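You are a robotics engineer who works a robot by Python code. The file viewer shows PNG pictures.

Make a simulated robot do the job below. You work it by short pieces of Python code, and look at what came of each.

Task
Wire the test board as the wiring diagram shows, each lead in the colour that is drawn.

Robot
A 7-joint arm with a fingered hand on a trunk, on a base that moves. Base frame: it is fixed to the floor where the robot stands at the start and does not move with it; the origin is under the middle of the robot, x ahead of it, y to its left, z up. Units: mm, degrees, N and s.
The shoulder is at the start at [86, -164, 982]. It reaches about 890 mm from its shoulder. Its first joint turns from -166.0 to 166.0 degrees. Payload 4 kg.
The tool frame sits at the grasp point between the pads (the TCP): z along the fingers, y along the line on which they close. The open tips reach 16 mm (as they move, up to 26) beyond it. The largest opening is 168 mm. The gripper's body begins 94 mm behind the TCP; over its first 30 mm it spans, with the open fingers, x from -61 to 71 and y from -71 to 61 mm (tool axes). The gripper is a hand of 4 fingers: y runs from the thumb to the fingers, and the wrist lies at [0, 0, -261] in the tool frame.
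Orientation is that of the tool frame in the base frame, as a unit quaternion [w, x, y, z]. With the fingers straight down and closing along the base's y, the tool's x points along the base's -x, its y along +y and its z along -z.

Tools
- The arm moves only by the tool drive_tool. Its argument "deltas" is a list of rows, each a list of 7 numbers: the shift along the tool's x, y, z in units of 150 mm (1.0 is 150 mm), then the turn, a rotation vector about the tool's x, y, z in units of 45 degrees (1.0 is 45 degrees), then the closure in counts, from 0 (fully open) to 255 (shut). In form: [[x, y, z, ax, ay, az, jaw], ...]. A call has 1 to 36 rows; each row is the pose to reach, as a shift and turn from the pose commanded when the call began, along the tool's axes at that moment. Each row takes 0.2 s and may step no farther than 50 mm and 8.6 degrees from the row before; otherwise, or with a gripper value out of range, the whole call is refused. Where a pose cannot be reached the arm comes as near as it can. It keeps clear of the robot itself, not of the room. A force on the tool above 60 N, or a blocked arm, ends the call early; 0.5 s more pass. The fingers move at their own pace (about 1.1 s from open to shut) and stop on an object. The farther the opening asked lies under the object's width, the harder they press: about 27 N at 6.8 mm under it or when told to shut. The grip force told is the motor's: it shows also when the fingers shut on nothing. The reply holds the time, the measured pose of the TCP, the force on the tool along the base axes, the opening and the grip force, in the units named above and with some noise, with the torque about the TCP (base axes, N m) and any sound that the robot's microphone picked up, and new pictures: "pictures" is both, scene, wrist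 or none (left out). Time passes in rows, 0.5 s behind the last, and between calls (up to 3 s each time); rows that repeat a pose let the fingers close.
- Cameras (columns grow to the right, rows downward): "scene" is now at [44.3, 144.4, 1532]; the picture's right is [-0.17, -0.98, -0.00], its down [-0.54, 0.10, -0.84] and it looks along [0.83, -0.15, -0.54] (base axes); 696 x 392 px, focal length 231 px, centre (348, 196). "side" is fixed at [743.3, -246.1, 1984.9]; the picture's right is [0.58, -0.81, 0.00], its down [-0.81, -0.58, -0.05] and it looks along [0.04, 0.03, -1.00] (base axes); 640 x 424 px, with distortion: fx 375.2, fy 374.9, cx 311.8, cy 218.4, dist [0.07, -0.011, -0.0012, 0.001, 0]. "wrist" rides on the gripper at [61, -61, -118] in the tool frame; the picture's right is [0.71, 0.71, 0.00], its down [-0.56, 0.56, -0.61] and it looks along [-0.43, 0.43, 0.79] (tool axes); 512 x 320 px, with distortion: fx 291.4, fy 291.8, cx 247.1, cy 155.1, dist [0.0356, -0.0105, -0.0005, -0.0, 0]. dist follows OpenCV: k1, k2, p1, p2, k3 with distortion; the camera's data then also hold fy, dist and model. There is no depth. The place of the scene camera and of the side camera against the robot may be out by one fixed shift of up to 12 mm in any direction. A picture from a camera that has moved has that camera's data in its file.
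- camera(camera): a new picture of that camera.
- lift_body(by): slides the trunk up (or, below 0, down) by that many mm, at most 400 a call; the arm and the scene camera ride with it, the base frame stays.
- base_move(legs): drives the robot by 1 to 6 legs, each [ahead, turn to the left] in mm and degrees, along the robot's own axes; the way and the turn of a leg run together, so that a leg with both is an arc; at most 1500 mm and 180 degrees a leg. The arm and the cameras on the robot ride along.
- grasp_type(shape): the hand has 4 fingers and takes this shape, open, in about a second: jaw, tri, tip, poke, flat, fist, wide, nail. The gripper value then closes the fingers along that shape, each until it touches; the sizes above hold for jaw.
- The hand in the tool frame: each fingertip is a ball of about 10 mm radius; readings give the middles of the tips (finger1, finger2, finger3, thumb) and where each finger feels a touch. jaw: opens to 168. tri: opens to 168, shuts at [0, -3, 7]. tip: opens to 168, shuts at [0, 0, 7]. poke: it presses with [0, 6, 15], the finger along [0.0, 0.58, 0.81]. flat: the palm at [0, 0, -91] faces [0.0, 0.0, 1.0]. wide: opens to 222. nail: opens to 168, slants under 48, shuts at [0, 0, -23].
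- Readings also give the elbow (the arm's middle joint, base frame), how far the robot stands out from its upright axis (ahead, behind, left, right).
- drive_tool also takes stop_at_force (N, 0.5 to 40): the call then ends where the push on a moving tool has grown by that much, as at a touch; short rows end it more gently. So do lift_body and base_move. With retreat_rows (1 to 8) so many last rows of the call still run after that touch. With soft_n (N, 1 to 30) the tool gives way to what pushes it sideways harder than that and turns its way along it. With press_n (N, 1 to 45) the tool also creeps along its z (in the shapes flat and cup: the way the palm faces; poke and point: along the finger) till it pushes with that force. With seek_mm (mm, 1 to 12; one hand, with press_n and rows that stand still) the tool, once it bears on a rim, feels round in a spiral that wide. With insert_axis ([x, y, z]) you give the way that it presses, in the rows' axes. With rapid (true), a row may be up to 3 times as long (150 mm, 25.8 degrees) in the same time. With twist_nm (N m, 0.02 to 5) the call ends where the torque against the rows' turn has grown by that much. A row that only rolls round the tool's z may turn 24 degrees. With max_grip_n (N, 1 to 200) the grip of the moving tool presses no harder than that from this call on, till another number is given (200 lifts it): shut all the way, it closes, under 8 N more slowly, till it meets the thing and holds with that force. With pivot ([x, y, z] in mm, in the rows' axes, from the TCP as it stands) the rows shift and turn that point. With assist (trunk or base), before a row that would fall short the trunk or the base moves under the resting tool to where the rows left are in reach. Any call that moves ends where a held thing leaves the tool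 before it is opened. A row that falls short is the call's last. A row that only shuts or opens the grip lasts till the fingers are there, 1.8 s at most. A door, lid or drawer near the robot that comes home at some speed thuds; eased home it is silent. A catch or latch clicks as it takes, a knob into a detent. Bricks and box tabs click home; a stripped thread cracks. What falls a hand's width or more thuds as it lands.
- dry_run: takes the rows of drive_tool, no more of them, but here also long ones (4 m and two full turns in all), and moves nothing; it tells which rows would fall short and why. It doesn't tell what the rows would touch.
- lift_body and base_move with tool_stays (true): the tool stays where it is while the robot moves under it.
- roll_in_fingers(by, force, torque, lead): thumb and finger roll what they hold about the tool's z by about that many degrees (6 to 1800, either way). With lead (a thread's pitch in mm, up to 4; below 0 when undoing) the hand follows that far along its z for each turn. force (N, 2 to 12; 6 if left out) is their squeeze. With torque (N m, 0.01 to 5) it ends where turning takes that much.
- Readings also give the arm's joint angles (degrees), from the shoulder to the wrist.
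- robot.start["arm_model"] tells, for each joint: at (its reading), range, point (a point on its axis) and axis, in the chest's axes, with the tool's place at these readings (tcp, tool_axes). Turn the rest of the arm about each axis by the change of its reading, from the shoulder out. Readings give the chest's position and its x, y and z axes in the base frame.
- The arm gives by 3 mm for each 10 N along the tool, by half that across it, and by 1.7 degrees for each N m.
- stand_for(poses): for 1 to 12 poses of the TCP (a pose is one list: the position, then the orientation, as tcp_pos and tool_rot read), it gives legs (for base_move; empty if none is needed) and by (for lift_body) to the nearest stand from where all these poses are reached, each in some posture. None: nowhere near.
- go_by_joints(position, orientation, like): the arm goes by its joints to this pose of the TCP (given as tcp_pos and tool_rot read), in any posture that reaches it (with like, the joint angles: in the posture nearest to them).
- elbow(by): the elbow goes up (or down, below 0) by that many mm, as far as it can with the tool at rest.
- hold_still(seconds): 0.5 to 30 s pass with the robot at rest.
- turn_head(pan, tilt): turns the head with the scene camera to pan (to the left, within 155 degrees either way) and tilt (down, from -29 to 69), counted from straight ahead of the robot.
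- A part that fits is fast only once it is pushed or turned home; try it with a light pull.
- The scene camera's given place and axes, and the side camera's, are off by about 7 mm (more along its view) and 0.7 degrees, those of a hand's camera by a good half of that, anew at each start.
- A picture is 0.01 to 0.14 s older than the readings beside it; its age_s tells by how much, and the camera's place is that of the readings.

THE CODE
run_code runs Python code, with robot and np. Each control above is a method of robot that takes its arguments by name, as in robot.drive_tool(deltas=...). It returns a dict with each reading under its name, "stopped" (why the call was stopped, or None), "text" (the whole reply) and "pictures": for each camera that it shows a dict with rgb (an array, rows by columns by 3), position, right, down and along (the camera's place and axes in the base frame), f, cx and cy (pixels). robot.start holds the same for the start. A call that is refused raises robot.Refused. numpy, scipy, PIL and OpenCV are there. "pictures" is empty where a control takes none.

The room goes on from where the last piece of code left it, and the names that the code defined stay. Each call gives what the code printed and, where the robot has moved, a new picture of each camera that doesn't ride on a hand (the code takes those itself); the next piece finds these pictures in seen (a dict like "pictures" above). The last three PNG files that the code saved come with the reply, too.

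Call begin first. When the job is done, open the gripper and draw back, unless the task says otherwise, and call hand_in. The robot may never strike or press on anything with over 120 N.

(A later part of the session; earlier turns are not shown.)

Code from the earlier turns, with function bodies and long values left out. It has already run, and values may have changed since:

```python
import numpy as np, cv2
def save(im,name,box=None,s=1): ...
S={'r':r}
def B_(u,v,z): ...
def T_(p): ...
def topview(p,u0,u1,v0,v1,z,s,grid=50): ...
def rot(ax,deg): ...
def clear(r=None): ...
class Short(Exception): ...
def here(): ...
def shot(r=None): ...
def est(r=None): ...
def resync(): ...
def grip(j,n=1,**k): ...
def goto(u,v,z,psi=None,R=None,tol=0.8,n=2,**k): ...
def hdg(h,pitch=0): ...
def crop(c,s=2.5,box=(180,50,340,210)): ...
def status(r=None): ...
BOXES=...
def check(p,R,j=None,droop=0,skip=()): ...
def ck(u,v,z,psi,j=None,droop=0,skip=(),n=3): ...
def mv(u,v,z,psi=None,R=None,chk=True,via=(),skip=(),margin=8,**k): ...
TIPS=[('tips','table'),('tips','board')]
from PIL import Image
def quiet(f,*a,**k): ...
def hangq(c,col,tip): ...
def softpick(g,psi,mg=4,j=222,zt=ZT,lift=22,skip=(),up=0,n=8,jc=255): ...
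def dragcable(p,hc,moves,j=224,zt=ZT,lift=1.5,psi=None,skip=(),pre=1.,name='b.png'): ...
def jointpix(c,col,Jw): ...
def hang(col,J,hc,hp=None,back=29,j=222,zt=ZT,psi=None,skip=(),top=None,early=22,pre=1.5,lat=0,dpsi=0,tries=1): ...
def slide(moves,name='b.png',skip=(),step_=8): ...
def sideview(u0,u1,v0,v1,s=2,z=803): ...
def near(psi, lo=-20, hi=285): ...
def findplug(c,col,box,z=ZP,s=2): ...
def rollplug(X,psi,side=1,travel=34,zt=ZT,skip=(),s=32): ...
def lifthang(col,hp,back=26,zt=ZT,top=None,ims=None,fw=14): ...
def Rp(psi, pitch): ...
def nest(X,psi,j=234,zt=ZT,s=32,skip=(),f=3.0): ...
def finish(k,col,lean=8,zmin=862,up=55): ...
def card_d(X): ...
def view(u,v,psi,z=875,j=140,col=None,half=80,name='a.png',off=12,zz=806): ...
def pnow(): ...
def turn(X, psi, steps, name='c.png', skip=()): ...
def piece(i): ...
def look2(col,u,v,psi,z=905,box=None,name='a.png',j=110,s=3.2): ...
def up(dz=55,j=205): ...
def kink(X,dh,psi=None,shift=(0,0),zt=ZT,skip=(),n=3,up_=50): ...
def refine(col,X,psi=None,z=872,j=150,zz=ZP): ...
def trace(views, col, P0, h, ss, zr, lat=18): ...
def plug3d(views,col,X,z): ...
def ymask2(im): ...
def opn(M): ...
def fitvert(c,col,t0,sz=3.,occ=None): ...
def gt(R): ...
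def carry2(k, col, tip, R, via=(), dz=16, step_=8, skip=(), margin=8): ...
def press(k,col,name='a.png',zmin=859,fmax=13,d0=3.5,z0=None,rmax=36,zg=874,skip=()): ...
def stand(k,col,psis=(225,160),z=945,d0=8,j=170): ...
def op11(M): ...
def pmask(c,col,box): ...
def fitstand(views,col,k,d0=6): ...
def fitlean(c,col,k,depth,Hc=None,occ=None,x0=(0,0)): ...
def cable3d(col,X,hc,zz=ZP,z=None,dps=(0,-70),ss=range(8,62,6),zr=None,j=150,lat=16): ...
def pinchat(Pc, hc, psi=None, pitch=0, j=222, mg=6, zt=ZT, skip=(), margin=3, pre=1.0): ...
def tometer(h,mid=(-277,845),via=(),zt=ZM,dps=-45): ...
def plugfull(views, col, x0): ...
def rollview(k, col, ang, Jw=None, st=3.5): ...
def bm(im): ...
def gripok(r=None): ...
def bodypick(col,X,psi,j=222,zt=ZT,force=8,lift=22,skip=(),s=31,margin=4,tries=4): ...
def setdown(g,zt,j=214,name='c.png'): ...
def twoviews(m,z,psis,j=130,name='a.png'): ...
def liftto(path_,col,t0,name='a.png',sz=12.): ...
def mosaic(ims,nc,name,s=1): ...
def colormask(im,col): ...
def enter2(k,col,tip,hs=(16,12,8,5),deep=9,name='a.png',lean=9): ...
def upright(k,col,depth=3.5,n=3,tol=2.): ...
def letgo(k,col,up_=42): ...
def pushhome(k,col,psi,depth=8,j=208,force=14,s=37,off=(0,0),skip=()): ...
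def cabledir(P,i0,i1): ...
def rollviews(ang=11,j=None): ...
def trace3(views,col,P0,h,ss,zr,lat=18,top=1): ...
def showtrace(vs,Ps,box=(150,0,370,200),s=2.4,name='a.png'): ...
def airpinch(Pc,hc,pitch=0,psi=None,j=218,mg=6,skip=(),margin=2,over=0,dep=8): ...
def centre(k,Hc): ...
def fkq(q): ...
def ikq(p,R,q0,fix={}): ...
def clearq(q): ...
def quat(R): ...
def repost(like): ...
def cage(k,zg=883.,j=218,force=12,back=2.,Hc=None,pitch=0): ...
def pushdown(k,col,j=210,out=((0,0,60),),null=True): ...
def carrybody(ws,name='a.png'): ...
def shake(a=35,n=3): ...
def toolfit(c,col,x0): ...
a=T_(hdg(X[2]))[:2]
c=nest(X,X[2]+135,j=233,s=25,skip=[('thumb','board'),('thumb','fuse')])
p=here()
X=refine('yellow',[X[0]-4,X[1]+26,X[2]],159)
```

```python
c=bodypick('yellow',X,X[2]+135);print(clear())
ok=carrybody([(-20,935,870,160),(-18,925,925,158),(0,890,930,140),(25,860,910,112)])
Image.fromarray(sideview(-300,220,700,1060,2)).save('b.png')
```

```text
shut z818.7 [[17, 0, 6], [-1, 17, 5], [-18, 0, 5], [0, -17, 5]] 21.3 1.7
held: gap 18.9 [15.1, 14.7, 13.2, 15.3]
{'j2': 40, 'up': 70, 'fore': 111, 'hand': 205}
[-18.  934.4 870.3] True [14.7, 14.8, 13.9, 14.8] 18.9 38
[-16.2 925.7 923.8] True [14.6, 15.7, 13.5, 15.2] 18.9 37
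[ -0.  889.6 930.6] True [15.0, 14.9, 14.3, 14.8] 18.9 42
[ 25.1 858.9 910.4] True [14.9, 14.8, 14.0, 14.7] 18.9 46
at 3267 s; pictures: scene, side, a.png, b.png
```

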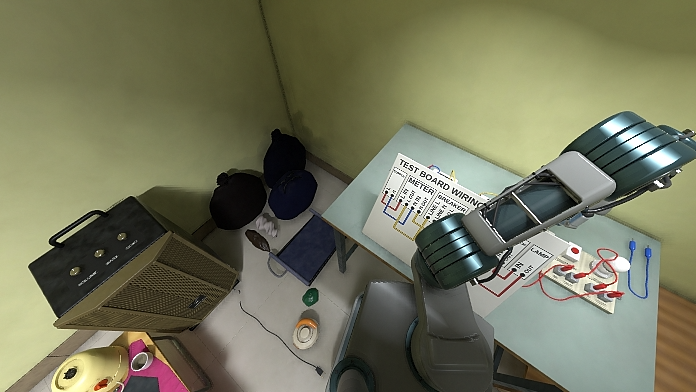

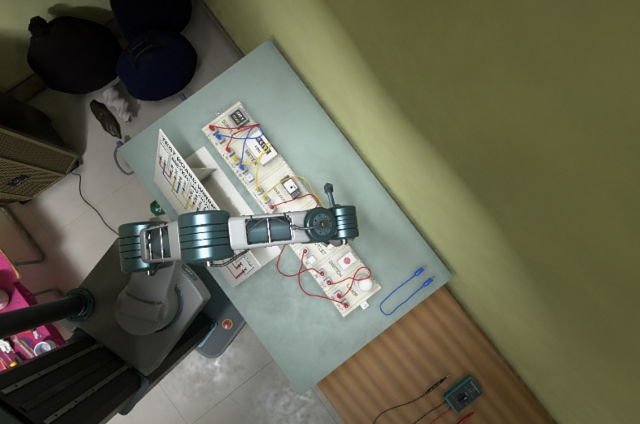

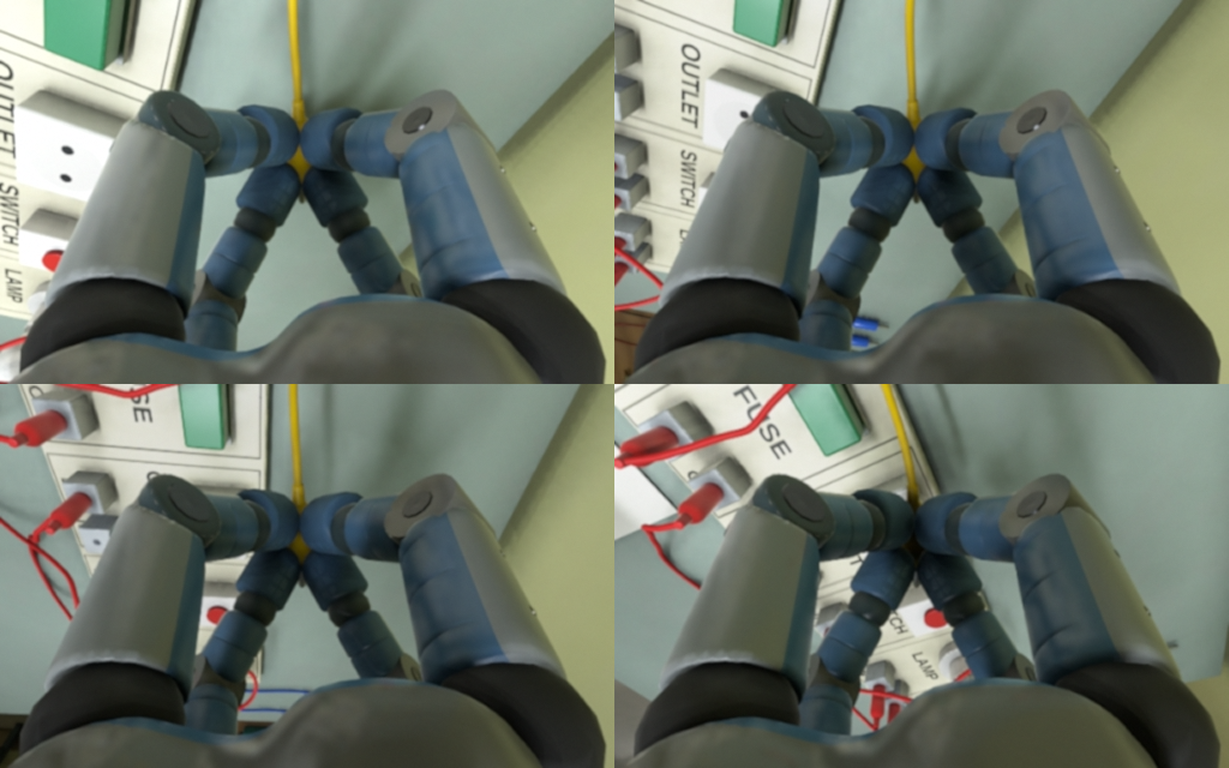

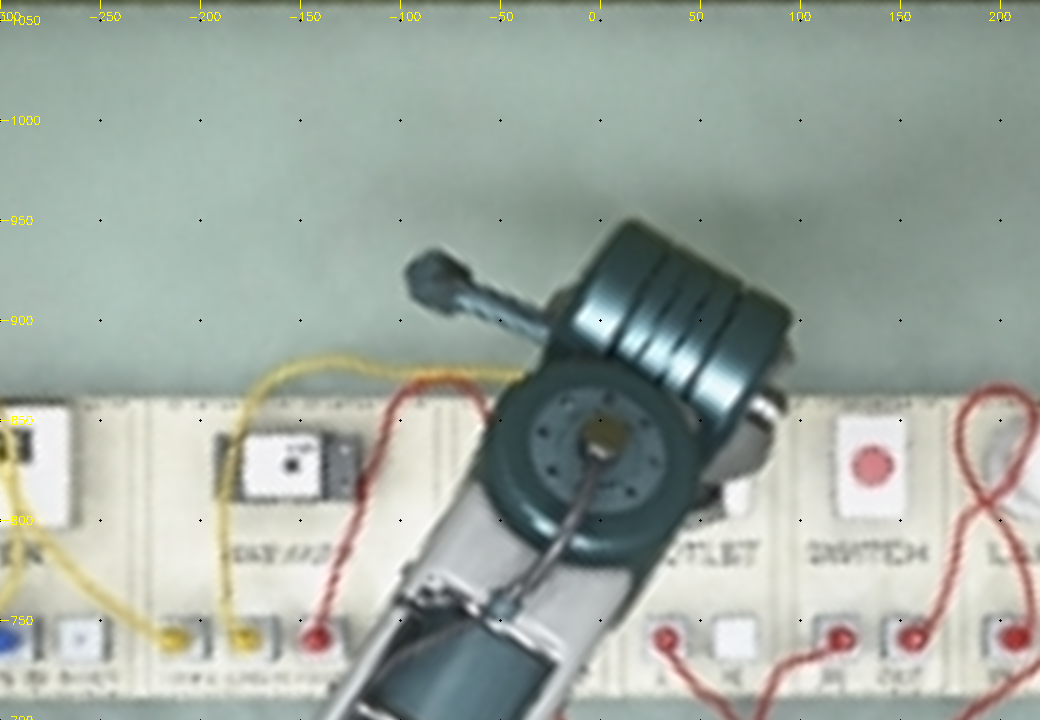

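```python
ok=carrybody([(48,838,885,92)],'b.png')
assert ok
setdown((42,839),840.5)
r=mv(25,865,925,130,j=130,step=22)
vs=twoviews((20,865),925,(185,265,120),j=130)
x,J=plugfull(vs,'yellow',[42,839,846,317,0])
P=trace3(vs,'yellow',J[:2],335,range(6,70,6),(815,870),16);print(np.round(P,2))
showtrace(vs,[P,np.array([J])],(140,0,380,220),2.2);print(clear(),S['r']['joint angles'])
```

```text
[ 48.  838.5 884. ] True [14.8, 14.7, 14.4, 15.3] 18.9 46
set down at [ 43.2 838.8 862.3] True
plug [ 32.1 845.2 844.6 349.4  -3.2] joint [  5.6 850.1 843.1] tip [ 61.5 839.7 846.3] 16.3
[[ -0.4 851.4 841.9   0.8]
 [ -6.7 852.2 841.8   0.9]
 [-12.9 853.  840.6   0.8]
 [-19.2 853.7 840.4   0.9]
 [-25.4 854.6 839.5   0.9]
 [-31.5 855.7 838.1   0.9]
 [-37.6 856.9 836.7   0.9]
 [  0.    0.    0.    0. ]
 [  0.    0.    0.    0. ]
 [  0.    0.    0.    0. ]
 [  0.    0.    0.    0. ]]
{'j2': 43, 'up': 104, 'fore': 145, 'hand': 159} [-18.2, 63.1, 36.7, 81.5, 0.7, 62.0, 32.0]
at 3286 s; pictures: scene, side, b.png, c.png, a.png
```

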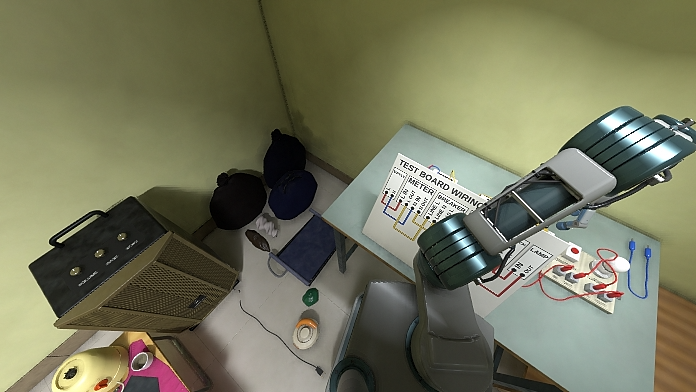

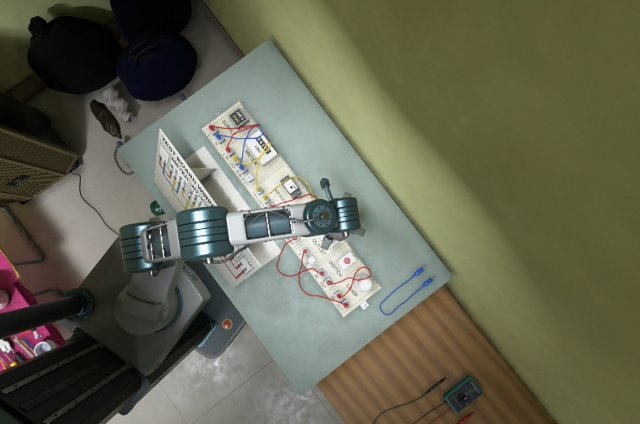

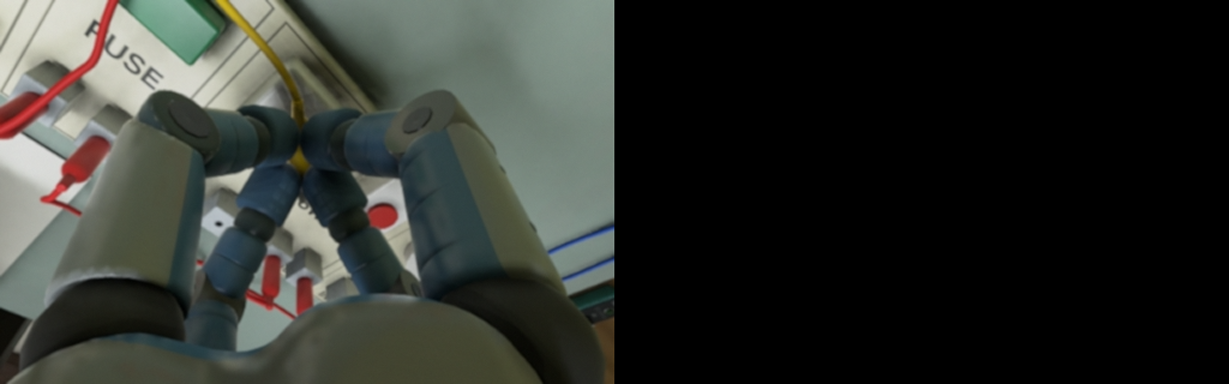

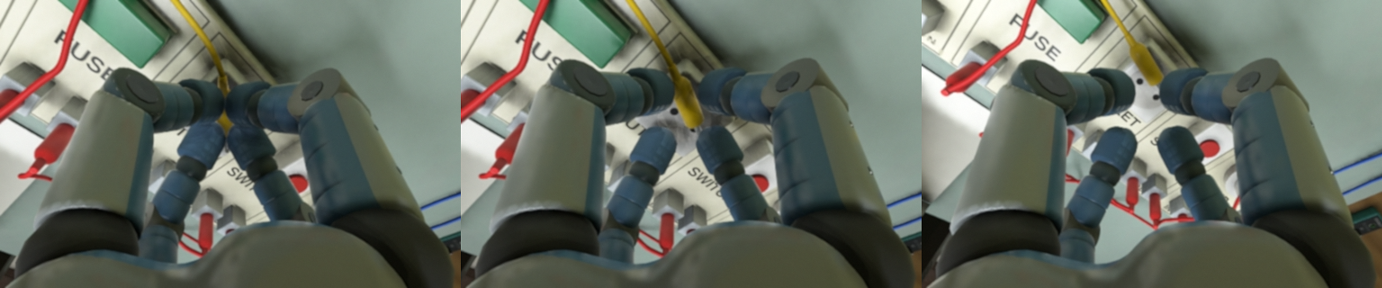

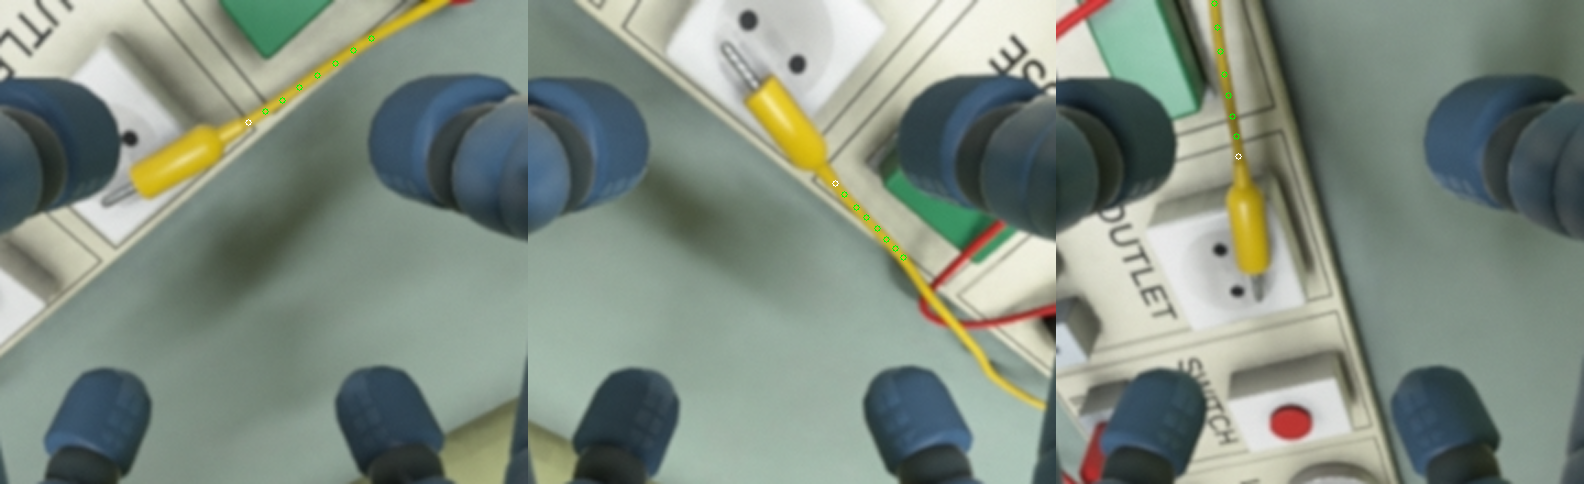

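```python
X=refine('yellow',[32.1,845.2,349.4],124,z=905,zz=845.3)
c=bodypick('yellow',X,X[2]+135-360,zt=839.3,skip=[('tips','outlet')]);print(clear())
ok=carrybody([(5,858,885,105),(-35,862,888,75),(-42,858,885,62),(-24,838,880,70)])
Image.fromarray(sideview(-300,220,700,1060,2)).save('b.png')
```

```text
plug [ 30.4 845.7 349.9] q 0.97 from z 905
shut z858.8 [[14, 0, 4], [0, 14, 5], [-15, 0, 4], [-1, -16, 4]] 20.5 5.5
held: gap 19.1 [15.0, 15.4, 14.0, 13.6]
{'j2': 44, 'up': 102, 'fore': 118, 'hand': 141}
[  5.7 857.8 887. ] True [14.6, 15.3, 14.4, 13.7] 19.1 46
[-35.9 861.9 887.7] True [14.9, 14.8, 14.1, 14.2] 19.1 53
[-42.7 857.5 885.2] True [14.8, 15.1, 14.0, 14.4] 19.1 56
[-24.8 836.9 882.3] True [15.8, 15.0, 14.5, 13.7] 19.1 56
at 3305 s; pictures: scene, side, a.png, b.png
```

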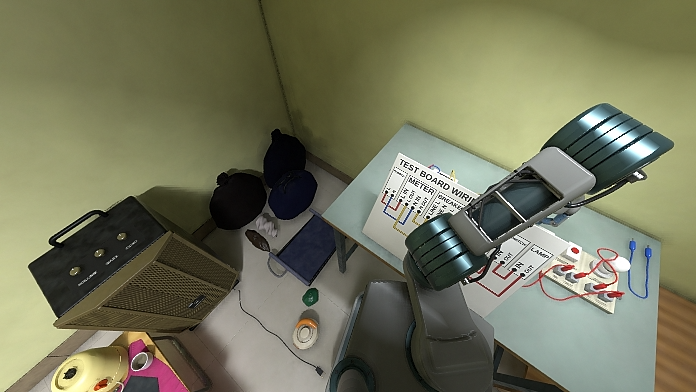

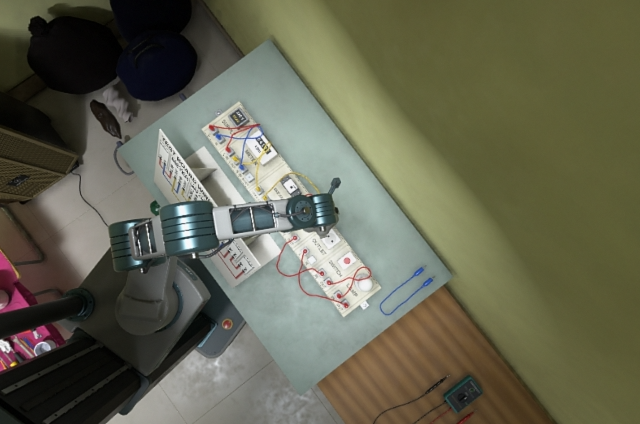

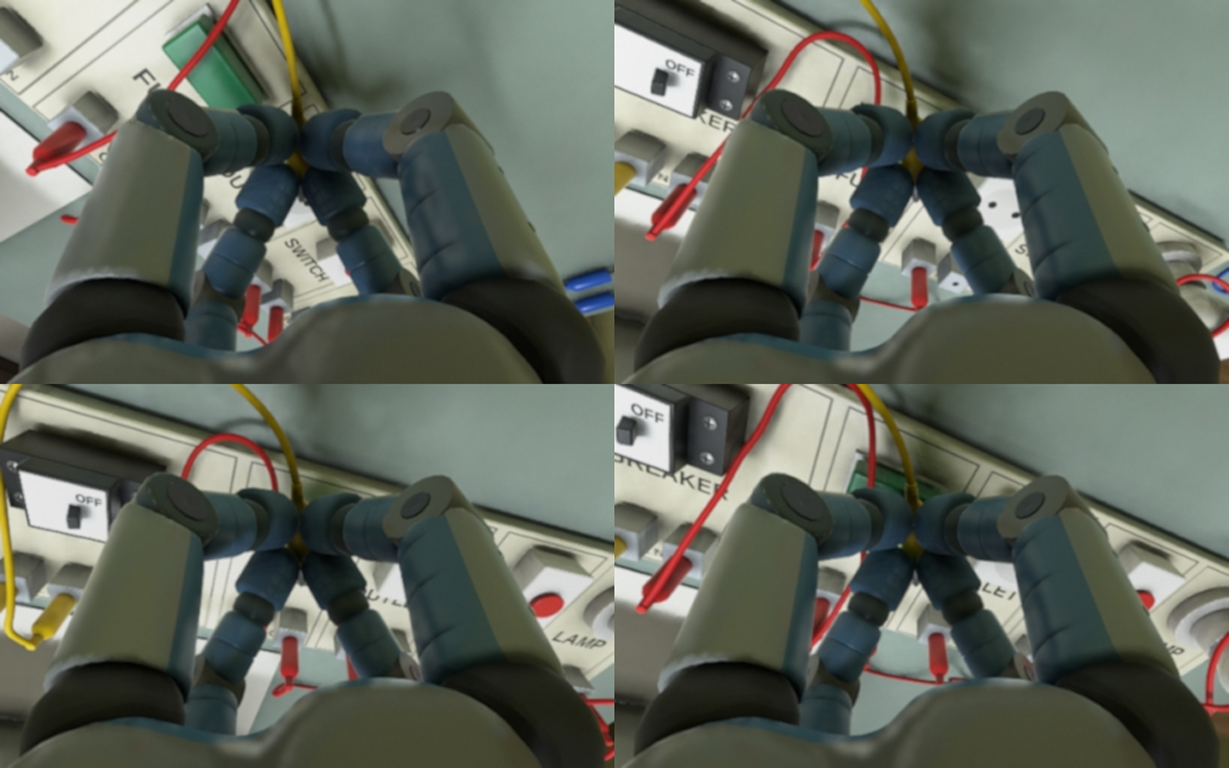

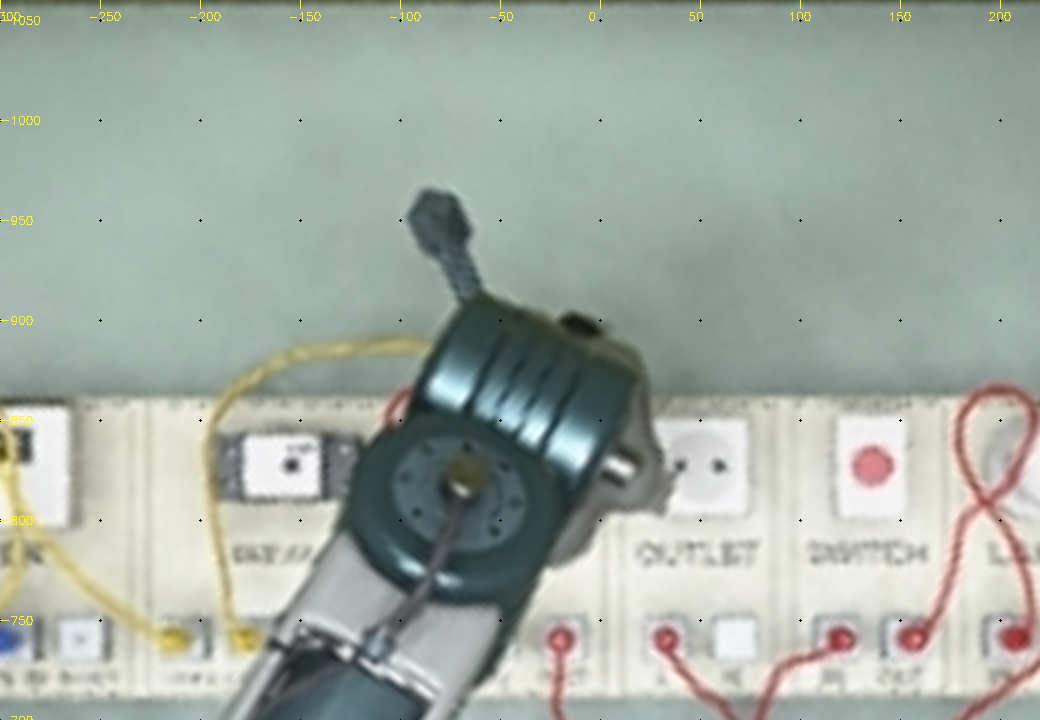

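```python
ok=carrybody([(-32,845,882,30),(-22,838,880,70)],'b.png')
assert ok
setdown((-20,837),838.5)
r=mv(-30,865,925,130,j=130,step=22)
vs=twoviews((-32,868),925,(185,265,120),j=130)
L=findplug(vs[1],'yellow',(-80,40,790,900),z=844);print(L)
x,J=plugfull(vs,'yellow',[*L[0][:2],844,L[0][2],0])
P=trace3(vs,'yellow',J[:2],325,range(6,70,6),(815,870),20);print(np.round(P,2))
showtrace(vs,[P,np.array([J])],(140,0,380,220),2.2);print(clear(),S['r']['joint angles'])
```

```text
[-31.2 844.8 882.7] True [13.6, 14.7, 14.1, 14.2] 19.1 57
[-22.9 837.7 880. ] True [13.7, 15.3, 14.4, 15.0] 18.7 58
set down at [-20.4 835.6 861.6] True
[array([-19.9, 834. , 314.8])]
plug [-20.3 834.  844.6 313.1  -4.7] joint [-38.7 853.6 842.4] tip [  0.1 812.1 847.1] 26.9
[[-43.2 857.6 843.8   0.9]
 [-47.7 861.7 841.9   0.9]
 [-53.3 864.1 842.8   0.9]
 [-59.1 866.3 836.8   1. ]
 [-65.3 868.  836.    0.9]
 [-70.6 870.9 829.1   0.9]
 [-77.8 871.  830.8   1. ]
 [-83.8 872.9 825.    1. ]
 [ -0.    0.    0.    0. ]
 [  0.    0.    0.    0. ]
 [  0.    0.    0.    0. ]]
{'j2': 49, 'up': 112, 'fore': 150, 'hand': 159} [-21.0, 60.3, 33.8, 86.3, 0.4, 60.2, 37.8]
at 3326 s; pictures: scene, side, b.png, c.png, a.png
```

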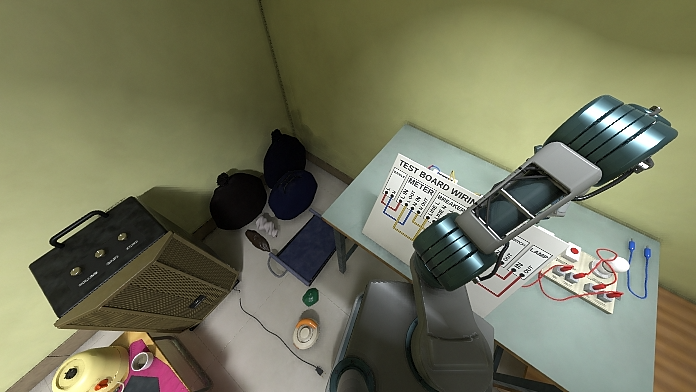

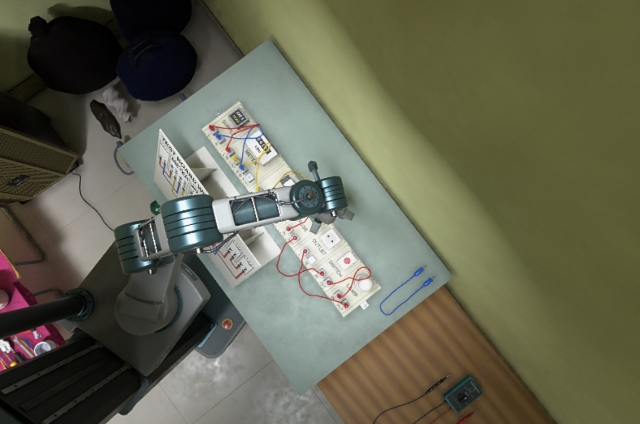

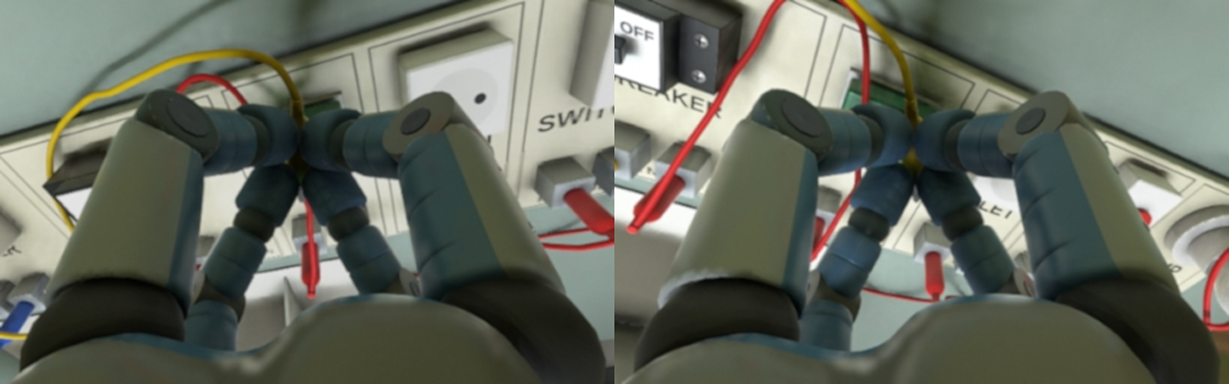

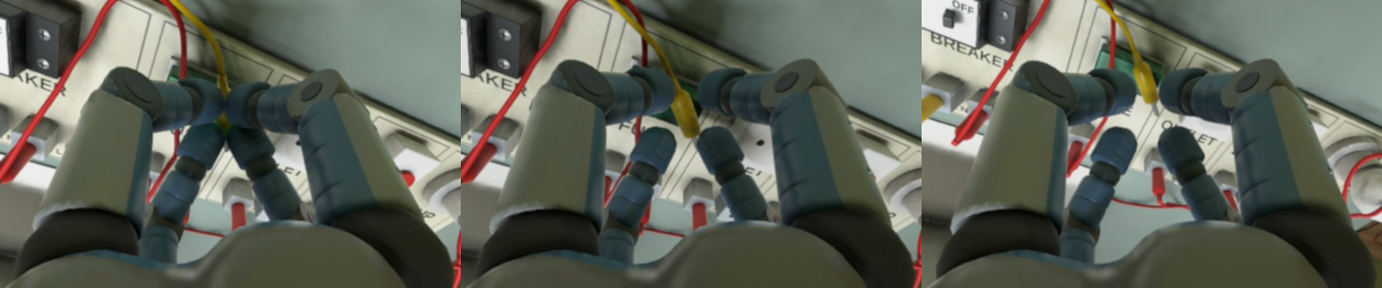

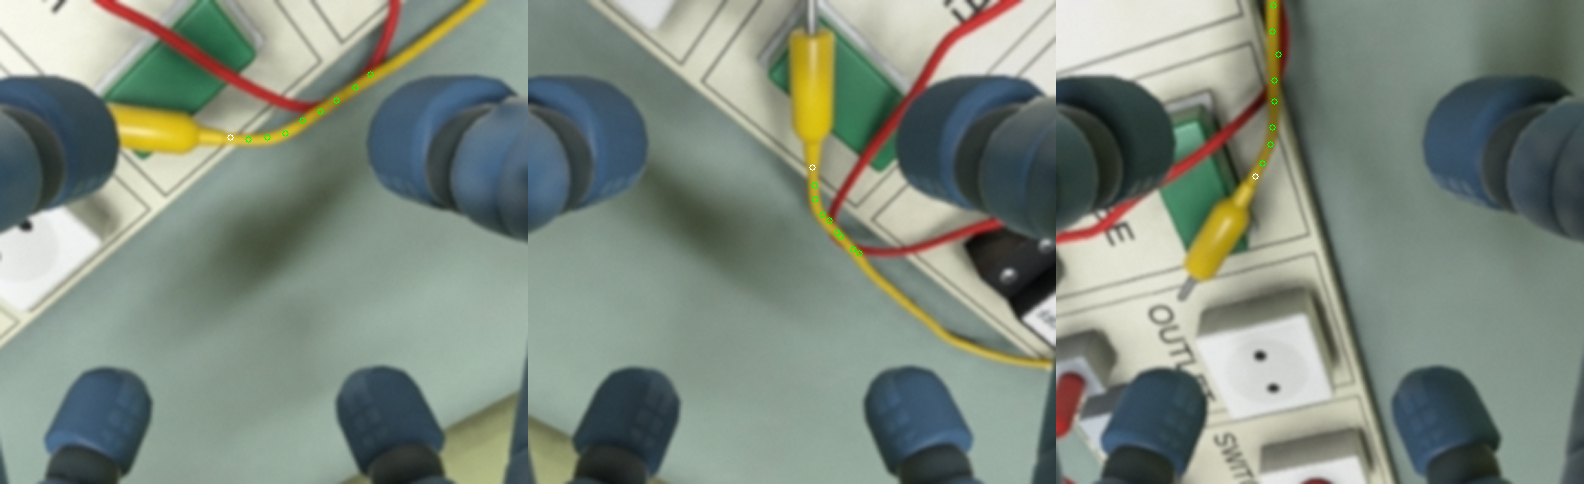

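```python
r=mv(-50,866,905,R=Rp(288,-8),j=190,hold=2,step=20,pictures='wrist');c=shot(r);print(clear(),r['joint angles'])
vv=vs+[c]
P=trace3([vs[0],vs[1],c],'yellow',[-38.7,853.6],335,range(3,50,4),(820,855),8);print(np.round(P,2))
Pr=trace3([vs[0],vs[1],c],'red',[-50,830],70,range(-10,40,6),(815,870),14);print(np.round(Pr,2))
ims=[]
for c_ in (vs[0],vs[2],c):
    ims.append(topview(c_,-100,20,800,900,839,4,10))
mosaic(ims,3,'a.png')
```

```text
{'j2': 31, 'up': 98, 'fore': 151, 'hand': 166} [-9.2, 37.1, 30.6, 96.3, 13.4, 54.7, -129.5]
[[-40.9 856.  843.    0.9]
 [-43.9 859.  842.4   0.9]
 [-47.  861.7 841.6   0.9]
 [-50.4 864.1 839.9   0.9]
 [-54.6 864.4 842.4   1. ]
 [-58.1 866.4 837.5   1. ]
 [-61.5 868.6 829.    1. ]
 [-65.1 870.3 827.6   1. ]
 [-69.1 871.3 827.5   0.9]
 [-72.8 872.8 824.2   1. ]
 [-76.8 873.6 822.9   0.9]
 [-81.1 873.9 822.7   0.9]]
[[-59.7 844.2 869.5   0. ]
 [-61.8 838.5 869.5   0. ]
 [ -0.    0.    0.    0. ]
 [-44.3 819.4 848.2   0.1]
 [-43.9 812.9 849.    0.9]
 [-43.7 806.4 848.4   0.2]
 [  0.    0.    0.    0. ]
 [  0.    0.    0.    0. ]
 [  0.    0.    0.    0. ]]
at 3331 s; pictures: scene, side, a.png
```

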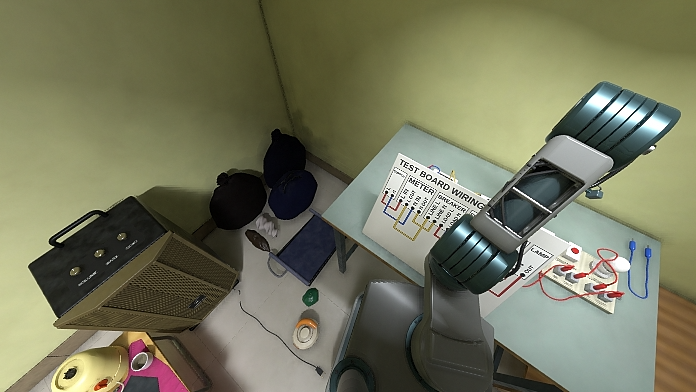

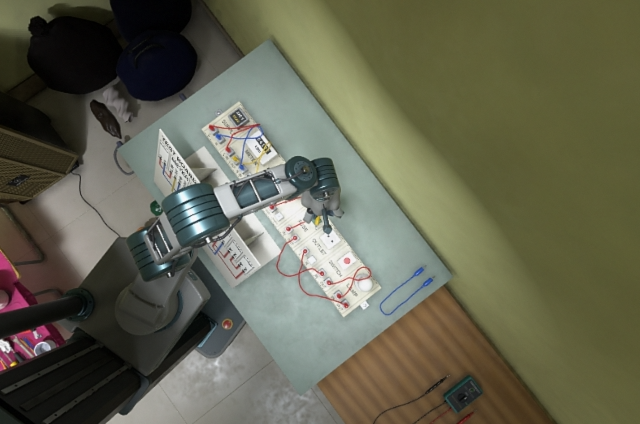

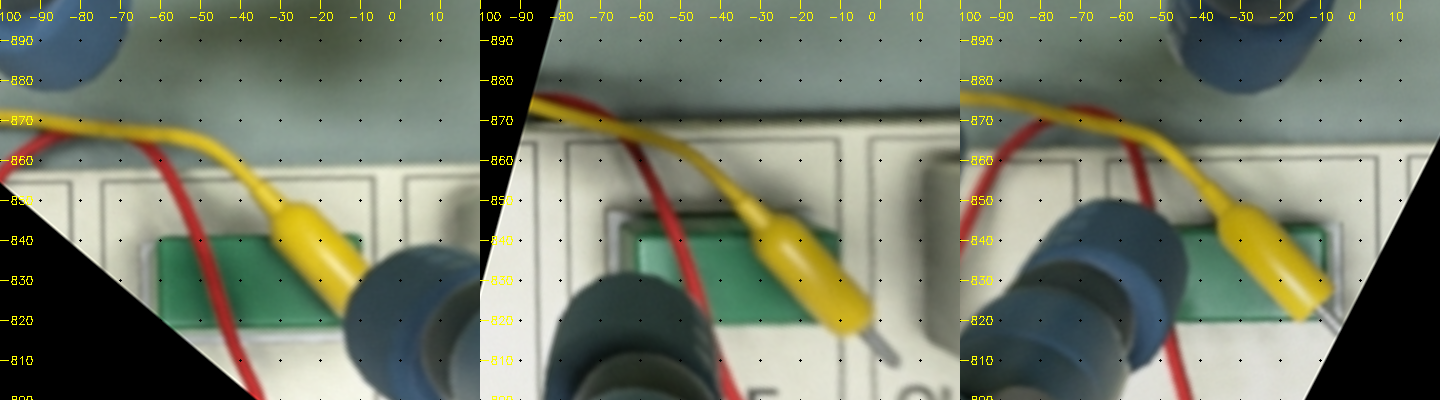

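```python
BOXES['fuse']=((-62,818,810),(-8,843.5,839.5));BOXES['fusebase']=((-67,812,810),(-3,848,824))
def airpinchR(Pc,R,j=224,mg=8,skip=(),margin=2,dep=8,up_=22):
    z_=T_(R[:,2]);t=np.array(Pc,float)-dep*z_;sk=TIPS+list(skip);w=check(B_(*t),R,j,0,sk)[:3];print(t,w);assert w[0][0]>-3
    grip(j,2)
    r=mv(*(t-z_*45),R=R,j=j,step=12,ang=4,skip=sk,margin=margin);print(r['joint angles'],clear())
    r=goto(*(t-z_*up_),R=R,step=8,hold=1,margin=margin,tol=.7,skip=sk)
    r=quiet(mv,*t,chk=False,step=3,stop_at_force=1.5,hold=1,pictures='wrist');print('down at',est(),bool(r['stopped']),r.get('touch'),r['joint angles'])
    if not r['stopped'] and np.abs(est()-t).max()>.7: r=goto(*t,chk=False,hold=1,tol=.6,pictures='wrist');print('  ->',est(),T_(r['force']))
    ims=[crop(shot(),2,(150,0,350,220))]
    if np.linalg.norm(est()-t)>4: mosaic(ims,1,'a.png');raise Short('early')
    r=grip(255,7,max_grip_n=mg,pictures='wrist');ims.append(crop(shot(r),2,(150,0,350,220)));resync();S['ims']=ims;status()
R=Rp(288,-19);R=rot(R@np.array([1,-1,0])/2**.5,-15)@R;print(T_(-R[:,2]))
airpinchR([-51.6,864.6,839.8],R,j=225)
r=mv(*(here()+[2,2,30]),R=Rp(288,-16),step=4,ang=3,hold=2,pictures='wrist',skip=TIPS,margin=0);S['ims'].append(crop(shot(r),2,(150,0,350,220)))
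tip=liftto([(-50,868,905,288,-12),(-52,870,940,285,-10)],'yellow',[8,-8,68],sz=4);print(clear(),S['r']['joint angles'])
```

```text
[-0.2  0.4  0.9]
[-52.9 867.6 847.1] [(0.0, 'f1tip', 'fuse'), (6.9, 'f2', 'breaker'), (9.7, 'f2tip', 'fusebase')]
[14.8, -3.8, 55.6, 62.7, 52.0, 81.3, -149.8] {'j2': 17, 'up': 42, 'fore': 121, 'hand': 220}
down at [-55.2 867.8 850.1] True None [5.0, 11.8, 53.9, 73.7, 32.6, 72.4, -134.8]
at [-55.3 867.6 850.3] gap 0.0 grip 8.5 F [ 0.3 -0.1  3. ] tips [[15, 0, 7], [0, 13, 9], [-10, -1, 10], [0, -9, 8]] touch None 
tip [ 18.8 -22.7  56. ] world [-16.6 851.9 890.5]
q [1.  0.6] at [-51.2 869.1 940.4]
{'j2': 25, 'up': 97, 'fore': 172, 'hand': 169} [-1.7, 24.4, 26.9, 95.8, 18.8, 60.4, -126.8]
at 3348 s; pictures: scene, side, a.png
```

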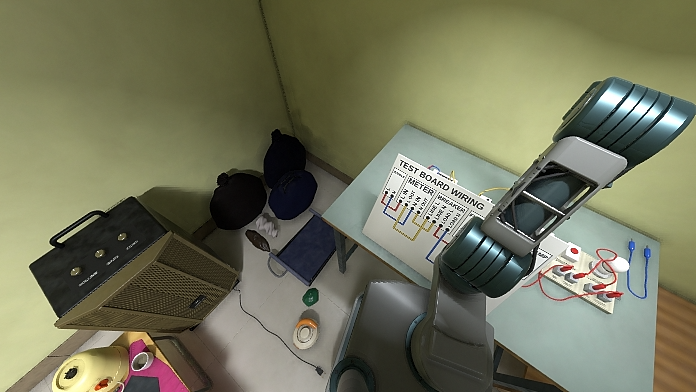

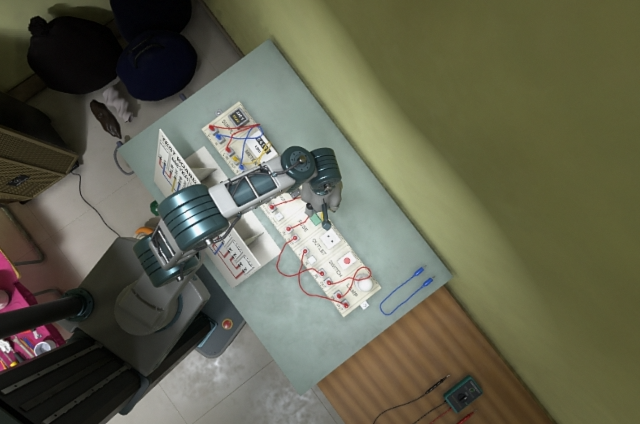

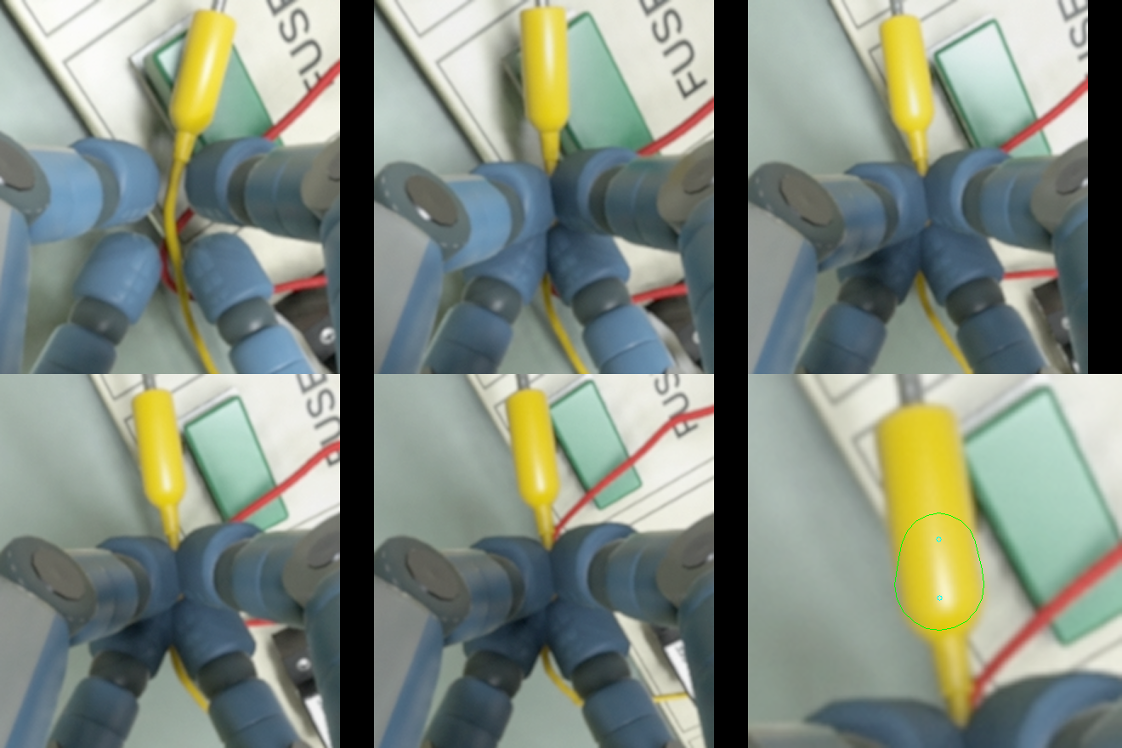

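```python
t,a=toolfit(shot(),'yellow',[19,0,14,-5,40])
r=mv(-48,838,925,R=Rp(312,0),step=7,ang=4,hold=3,pictures='wrist',margin=2);t,a=toolfit(shot(r),'yellow',[19,0,14,-5,40]);print(r['joint angles'],clear())
save(shot()['rgb'],'a.png',s=2)
```

```text
[ 19.5   0.4  11.4 -10.2  23.5] 11.7 pin [ 18.5 838.7 919.4] joint [-33.4 858.1 932.7]
[ 20.1   0.8   9.2 -10.2   2. ] 6.8 pin [ 28.6 843.  913. ] joint [-27.9 836.2 915.1]
[3.6, 28.7, 17.6, 112.1, -0.2, 50.2, -146.8] {'j2': 22, 'up': 98, 'fore': 152, 'hand': 127}
at 3351 s; pictures: scene, side, a.png
```

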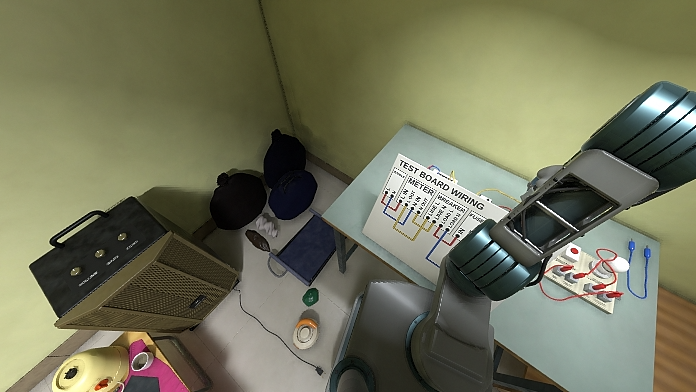

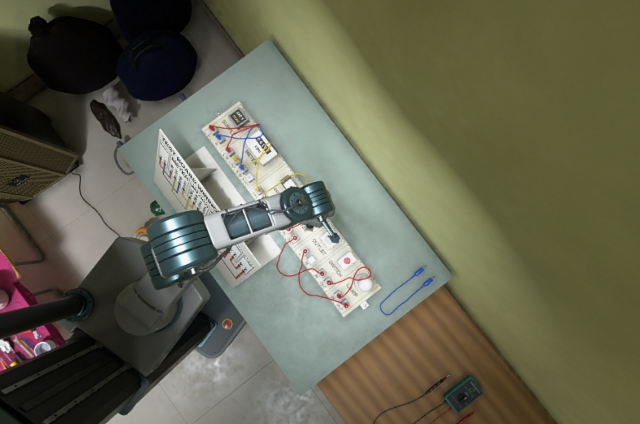

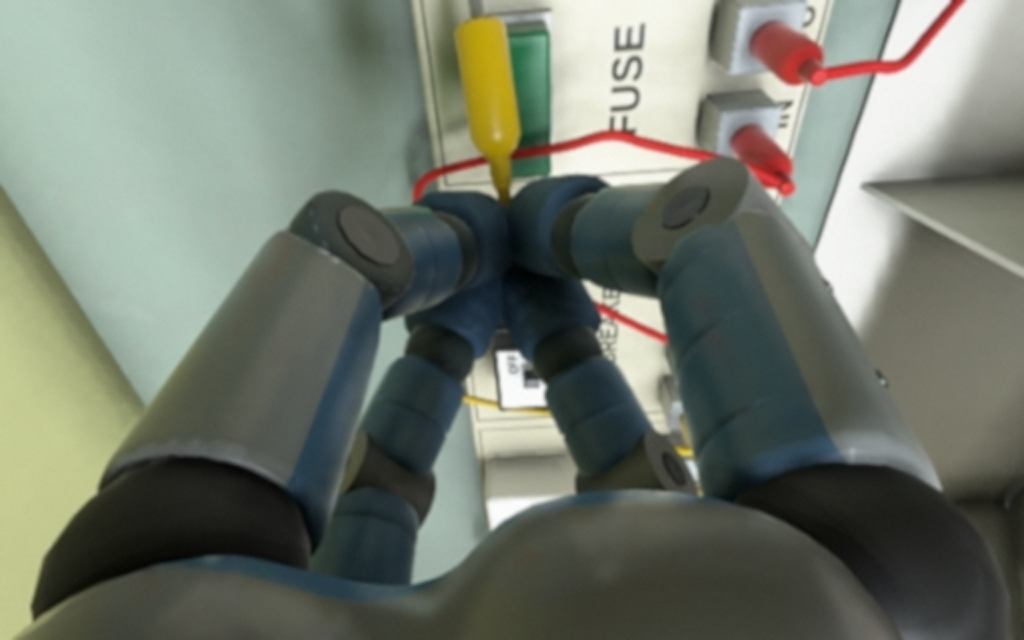

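```python
ims=[]
r=mv(-58,915,915,R=Rp(265,0),step=8,ang=4,hold=1,margin=2)
for w in [(-55,945,885,243,12),(-55,945,842,243,12),(-52,934,845,243,12),(-48,920,857,243,6),(-44,904,867,243,-6),(-46,908,915,243,-8)]:
    r=mv(*w[:3],R=Rp(*w[3:]),step=4 if w[2]<880 else 7,ang=3,hold=3,pictures='wrist',margin=2);ims.append(crop(shot(r),2,(150,0,350,200)));print(est(),T_(r['force']),r['joint angles'])
mosaic(ims,3,'a.png');c=shot();tip,g=fitvert(c,'yellow',np.array([8,-8,68.]),4);print(hangq(c,'yellow',tip))
```

```text
[-55.8 944.5 886. ] [-0.3 -0.6  0.1] [-2.4, 37.7, 35.2, 94.6, -9.4, 40.2, -74.6]
[-56.4 946.2 841.1] [ 0.4  0.1 -0.2] [-2.2, 37.1, 41.0, 95.0, -8.6, 34.0, -75.6]
[-53.5 935.  844.4] [0.5 0.1 0.6] [-2.6, 38.4, 39.0, 98.0, -8.6, 33.1, -76.1]
[-49.3 920.3 855.8] [-0.4 -0.   0.2] [-2.2, 36.1, 38.0, 95.5, -4.6, 41.3, -76.4]
[-45.1 903.1 867.4] [-0.4  0.2 -0.4] [-0.2, 29.1, 41.7, 86.2, 5.4, 56.9, -78.9]
[-45.7 908.4 915. ] [-1.4  0.2  0.1] [1.7, 25.4, 39.2, 80.3, 8.9, 67.2, -80.8]
tip [ 17.2 -22.9  58.9] world [-30.9 875.3 860.7]
(0.9741899967193604, 0.4691999852657318)
at 3366 s; pictures: scene, side, a.png
```

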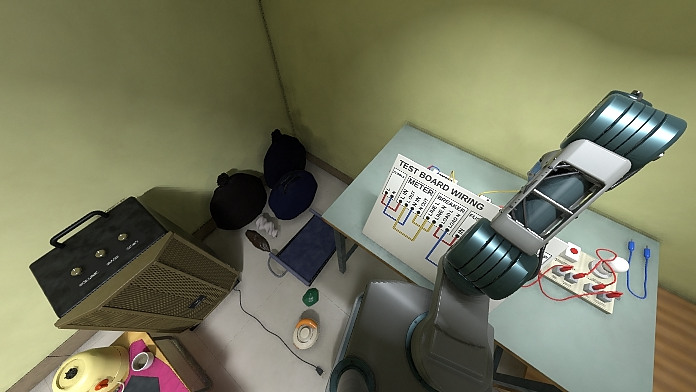

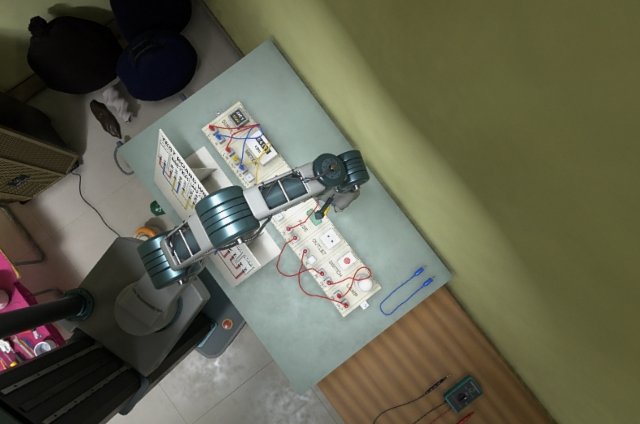

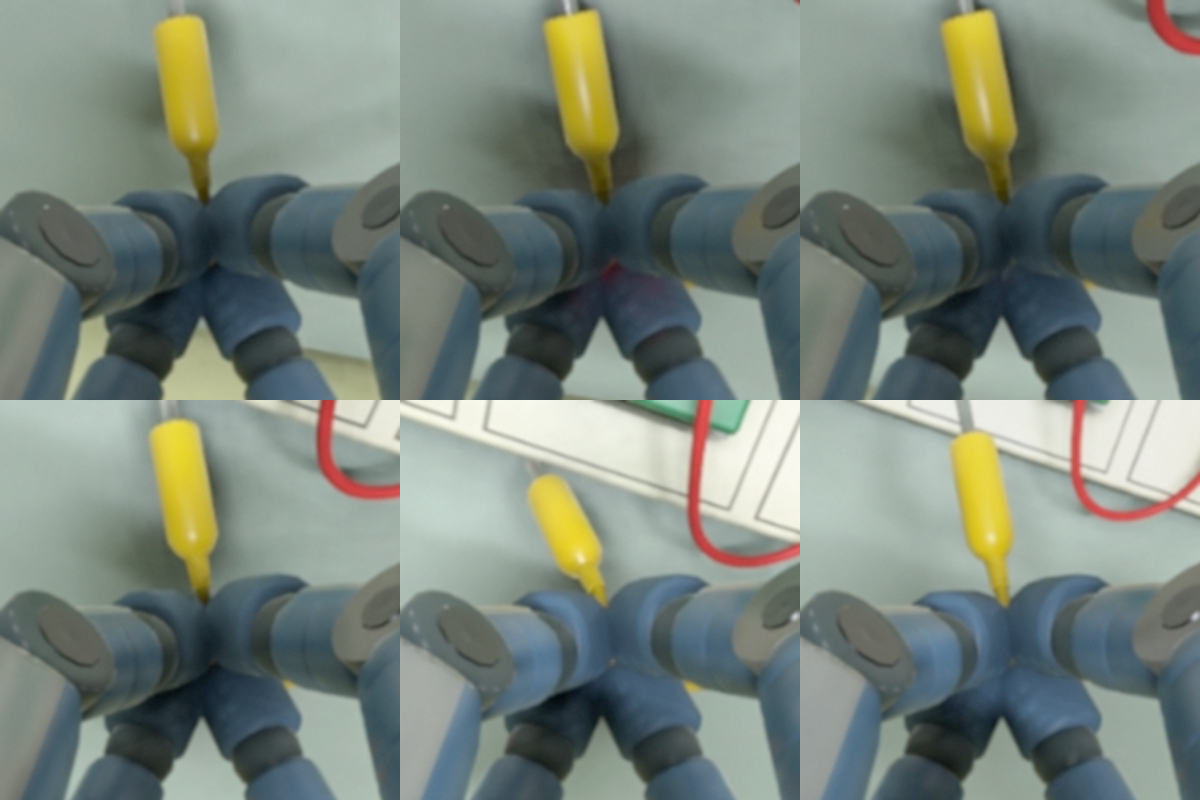

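```python
ims=[]
r=mv(-42,935,900,R=Rp(218,0),step=8,ang=4,hold=1,margin=2)
for w in [(-42,935,862,218,4),(-42,915,863,218,2),(-42,900,868,218,-4),(-42,886,872,218,-10),(-42,874,872,218,-12),(-42,890,915,220,-8)]:
    r=mv(*w[:3],R=Rp(*w[3:]),step=3.5 if w[2]<880 else 6,ang=3,hold=3,pictures='wrist',margin=2);ims.append(crop(shot(r),2,(150,0,350,200)));print(est(),T_(r['force']),r['joint angles'])
mosaic(ims,3,'a.png');c=shot();tip,g=fitvert(c,'yellow',np.array([8,-8,68.]),4);print(hangq(c,'yellow',tip))
```

```text
[-41.4 935.9 860.9] [ 0.3 -1.5  0.2] [-5.9, 39.0, 42.9, 85.4, -1.0, 48.0, -53.0]
[-42.7 915.5 863.7] [-0.9  1.   1.5] [-6.6, 40.3, 40.5, 89.2, -0.6, 48.4, -54.4]
[-42.8 900.7 866.8] [-0.1  0.4  2.5] [-4.9, 37.9, 41.7, 86.2, 0.8, 55.7, -54.5]
[-41.6 887.7 871.9] [1.2 1.3 0.9] [-2.7, 34.7, 43.6, 82.3, 2.9, 63.7, -55.4]
[-42.2 873.7 872.3] [ 0.2 -0.3  0.8] [-2.8, 35.0, 42.8, 84.1, 3.6, 64.6, -56.1]
[-41.4 890.4 914.9] [0.7 0.6 0.5] [-2.4, 34.4, 37.8, 82.8, 2.7, 67.1, -57.1]
tip [ 10.5 -15.3  62.6] world [-40.7 863.7 855.1]
(0.9343026280403137, 0.3584011495113373)
at 3381 s; pictures: scene, side, a.png
```

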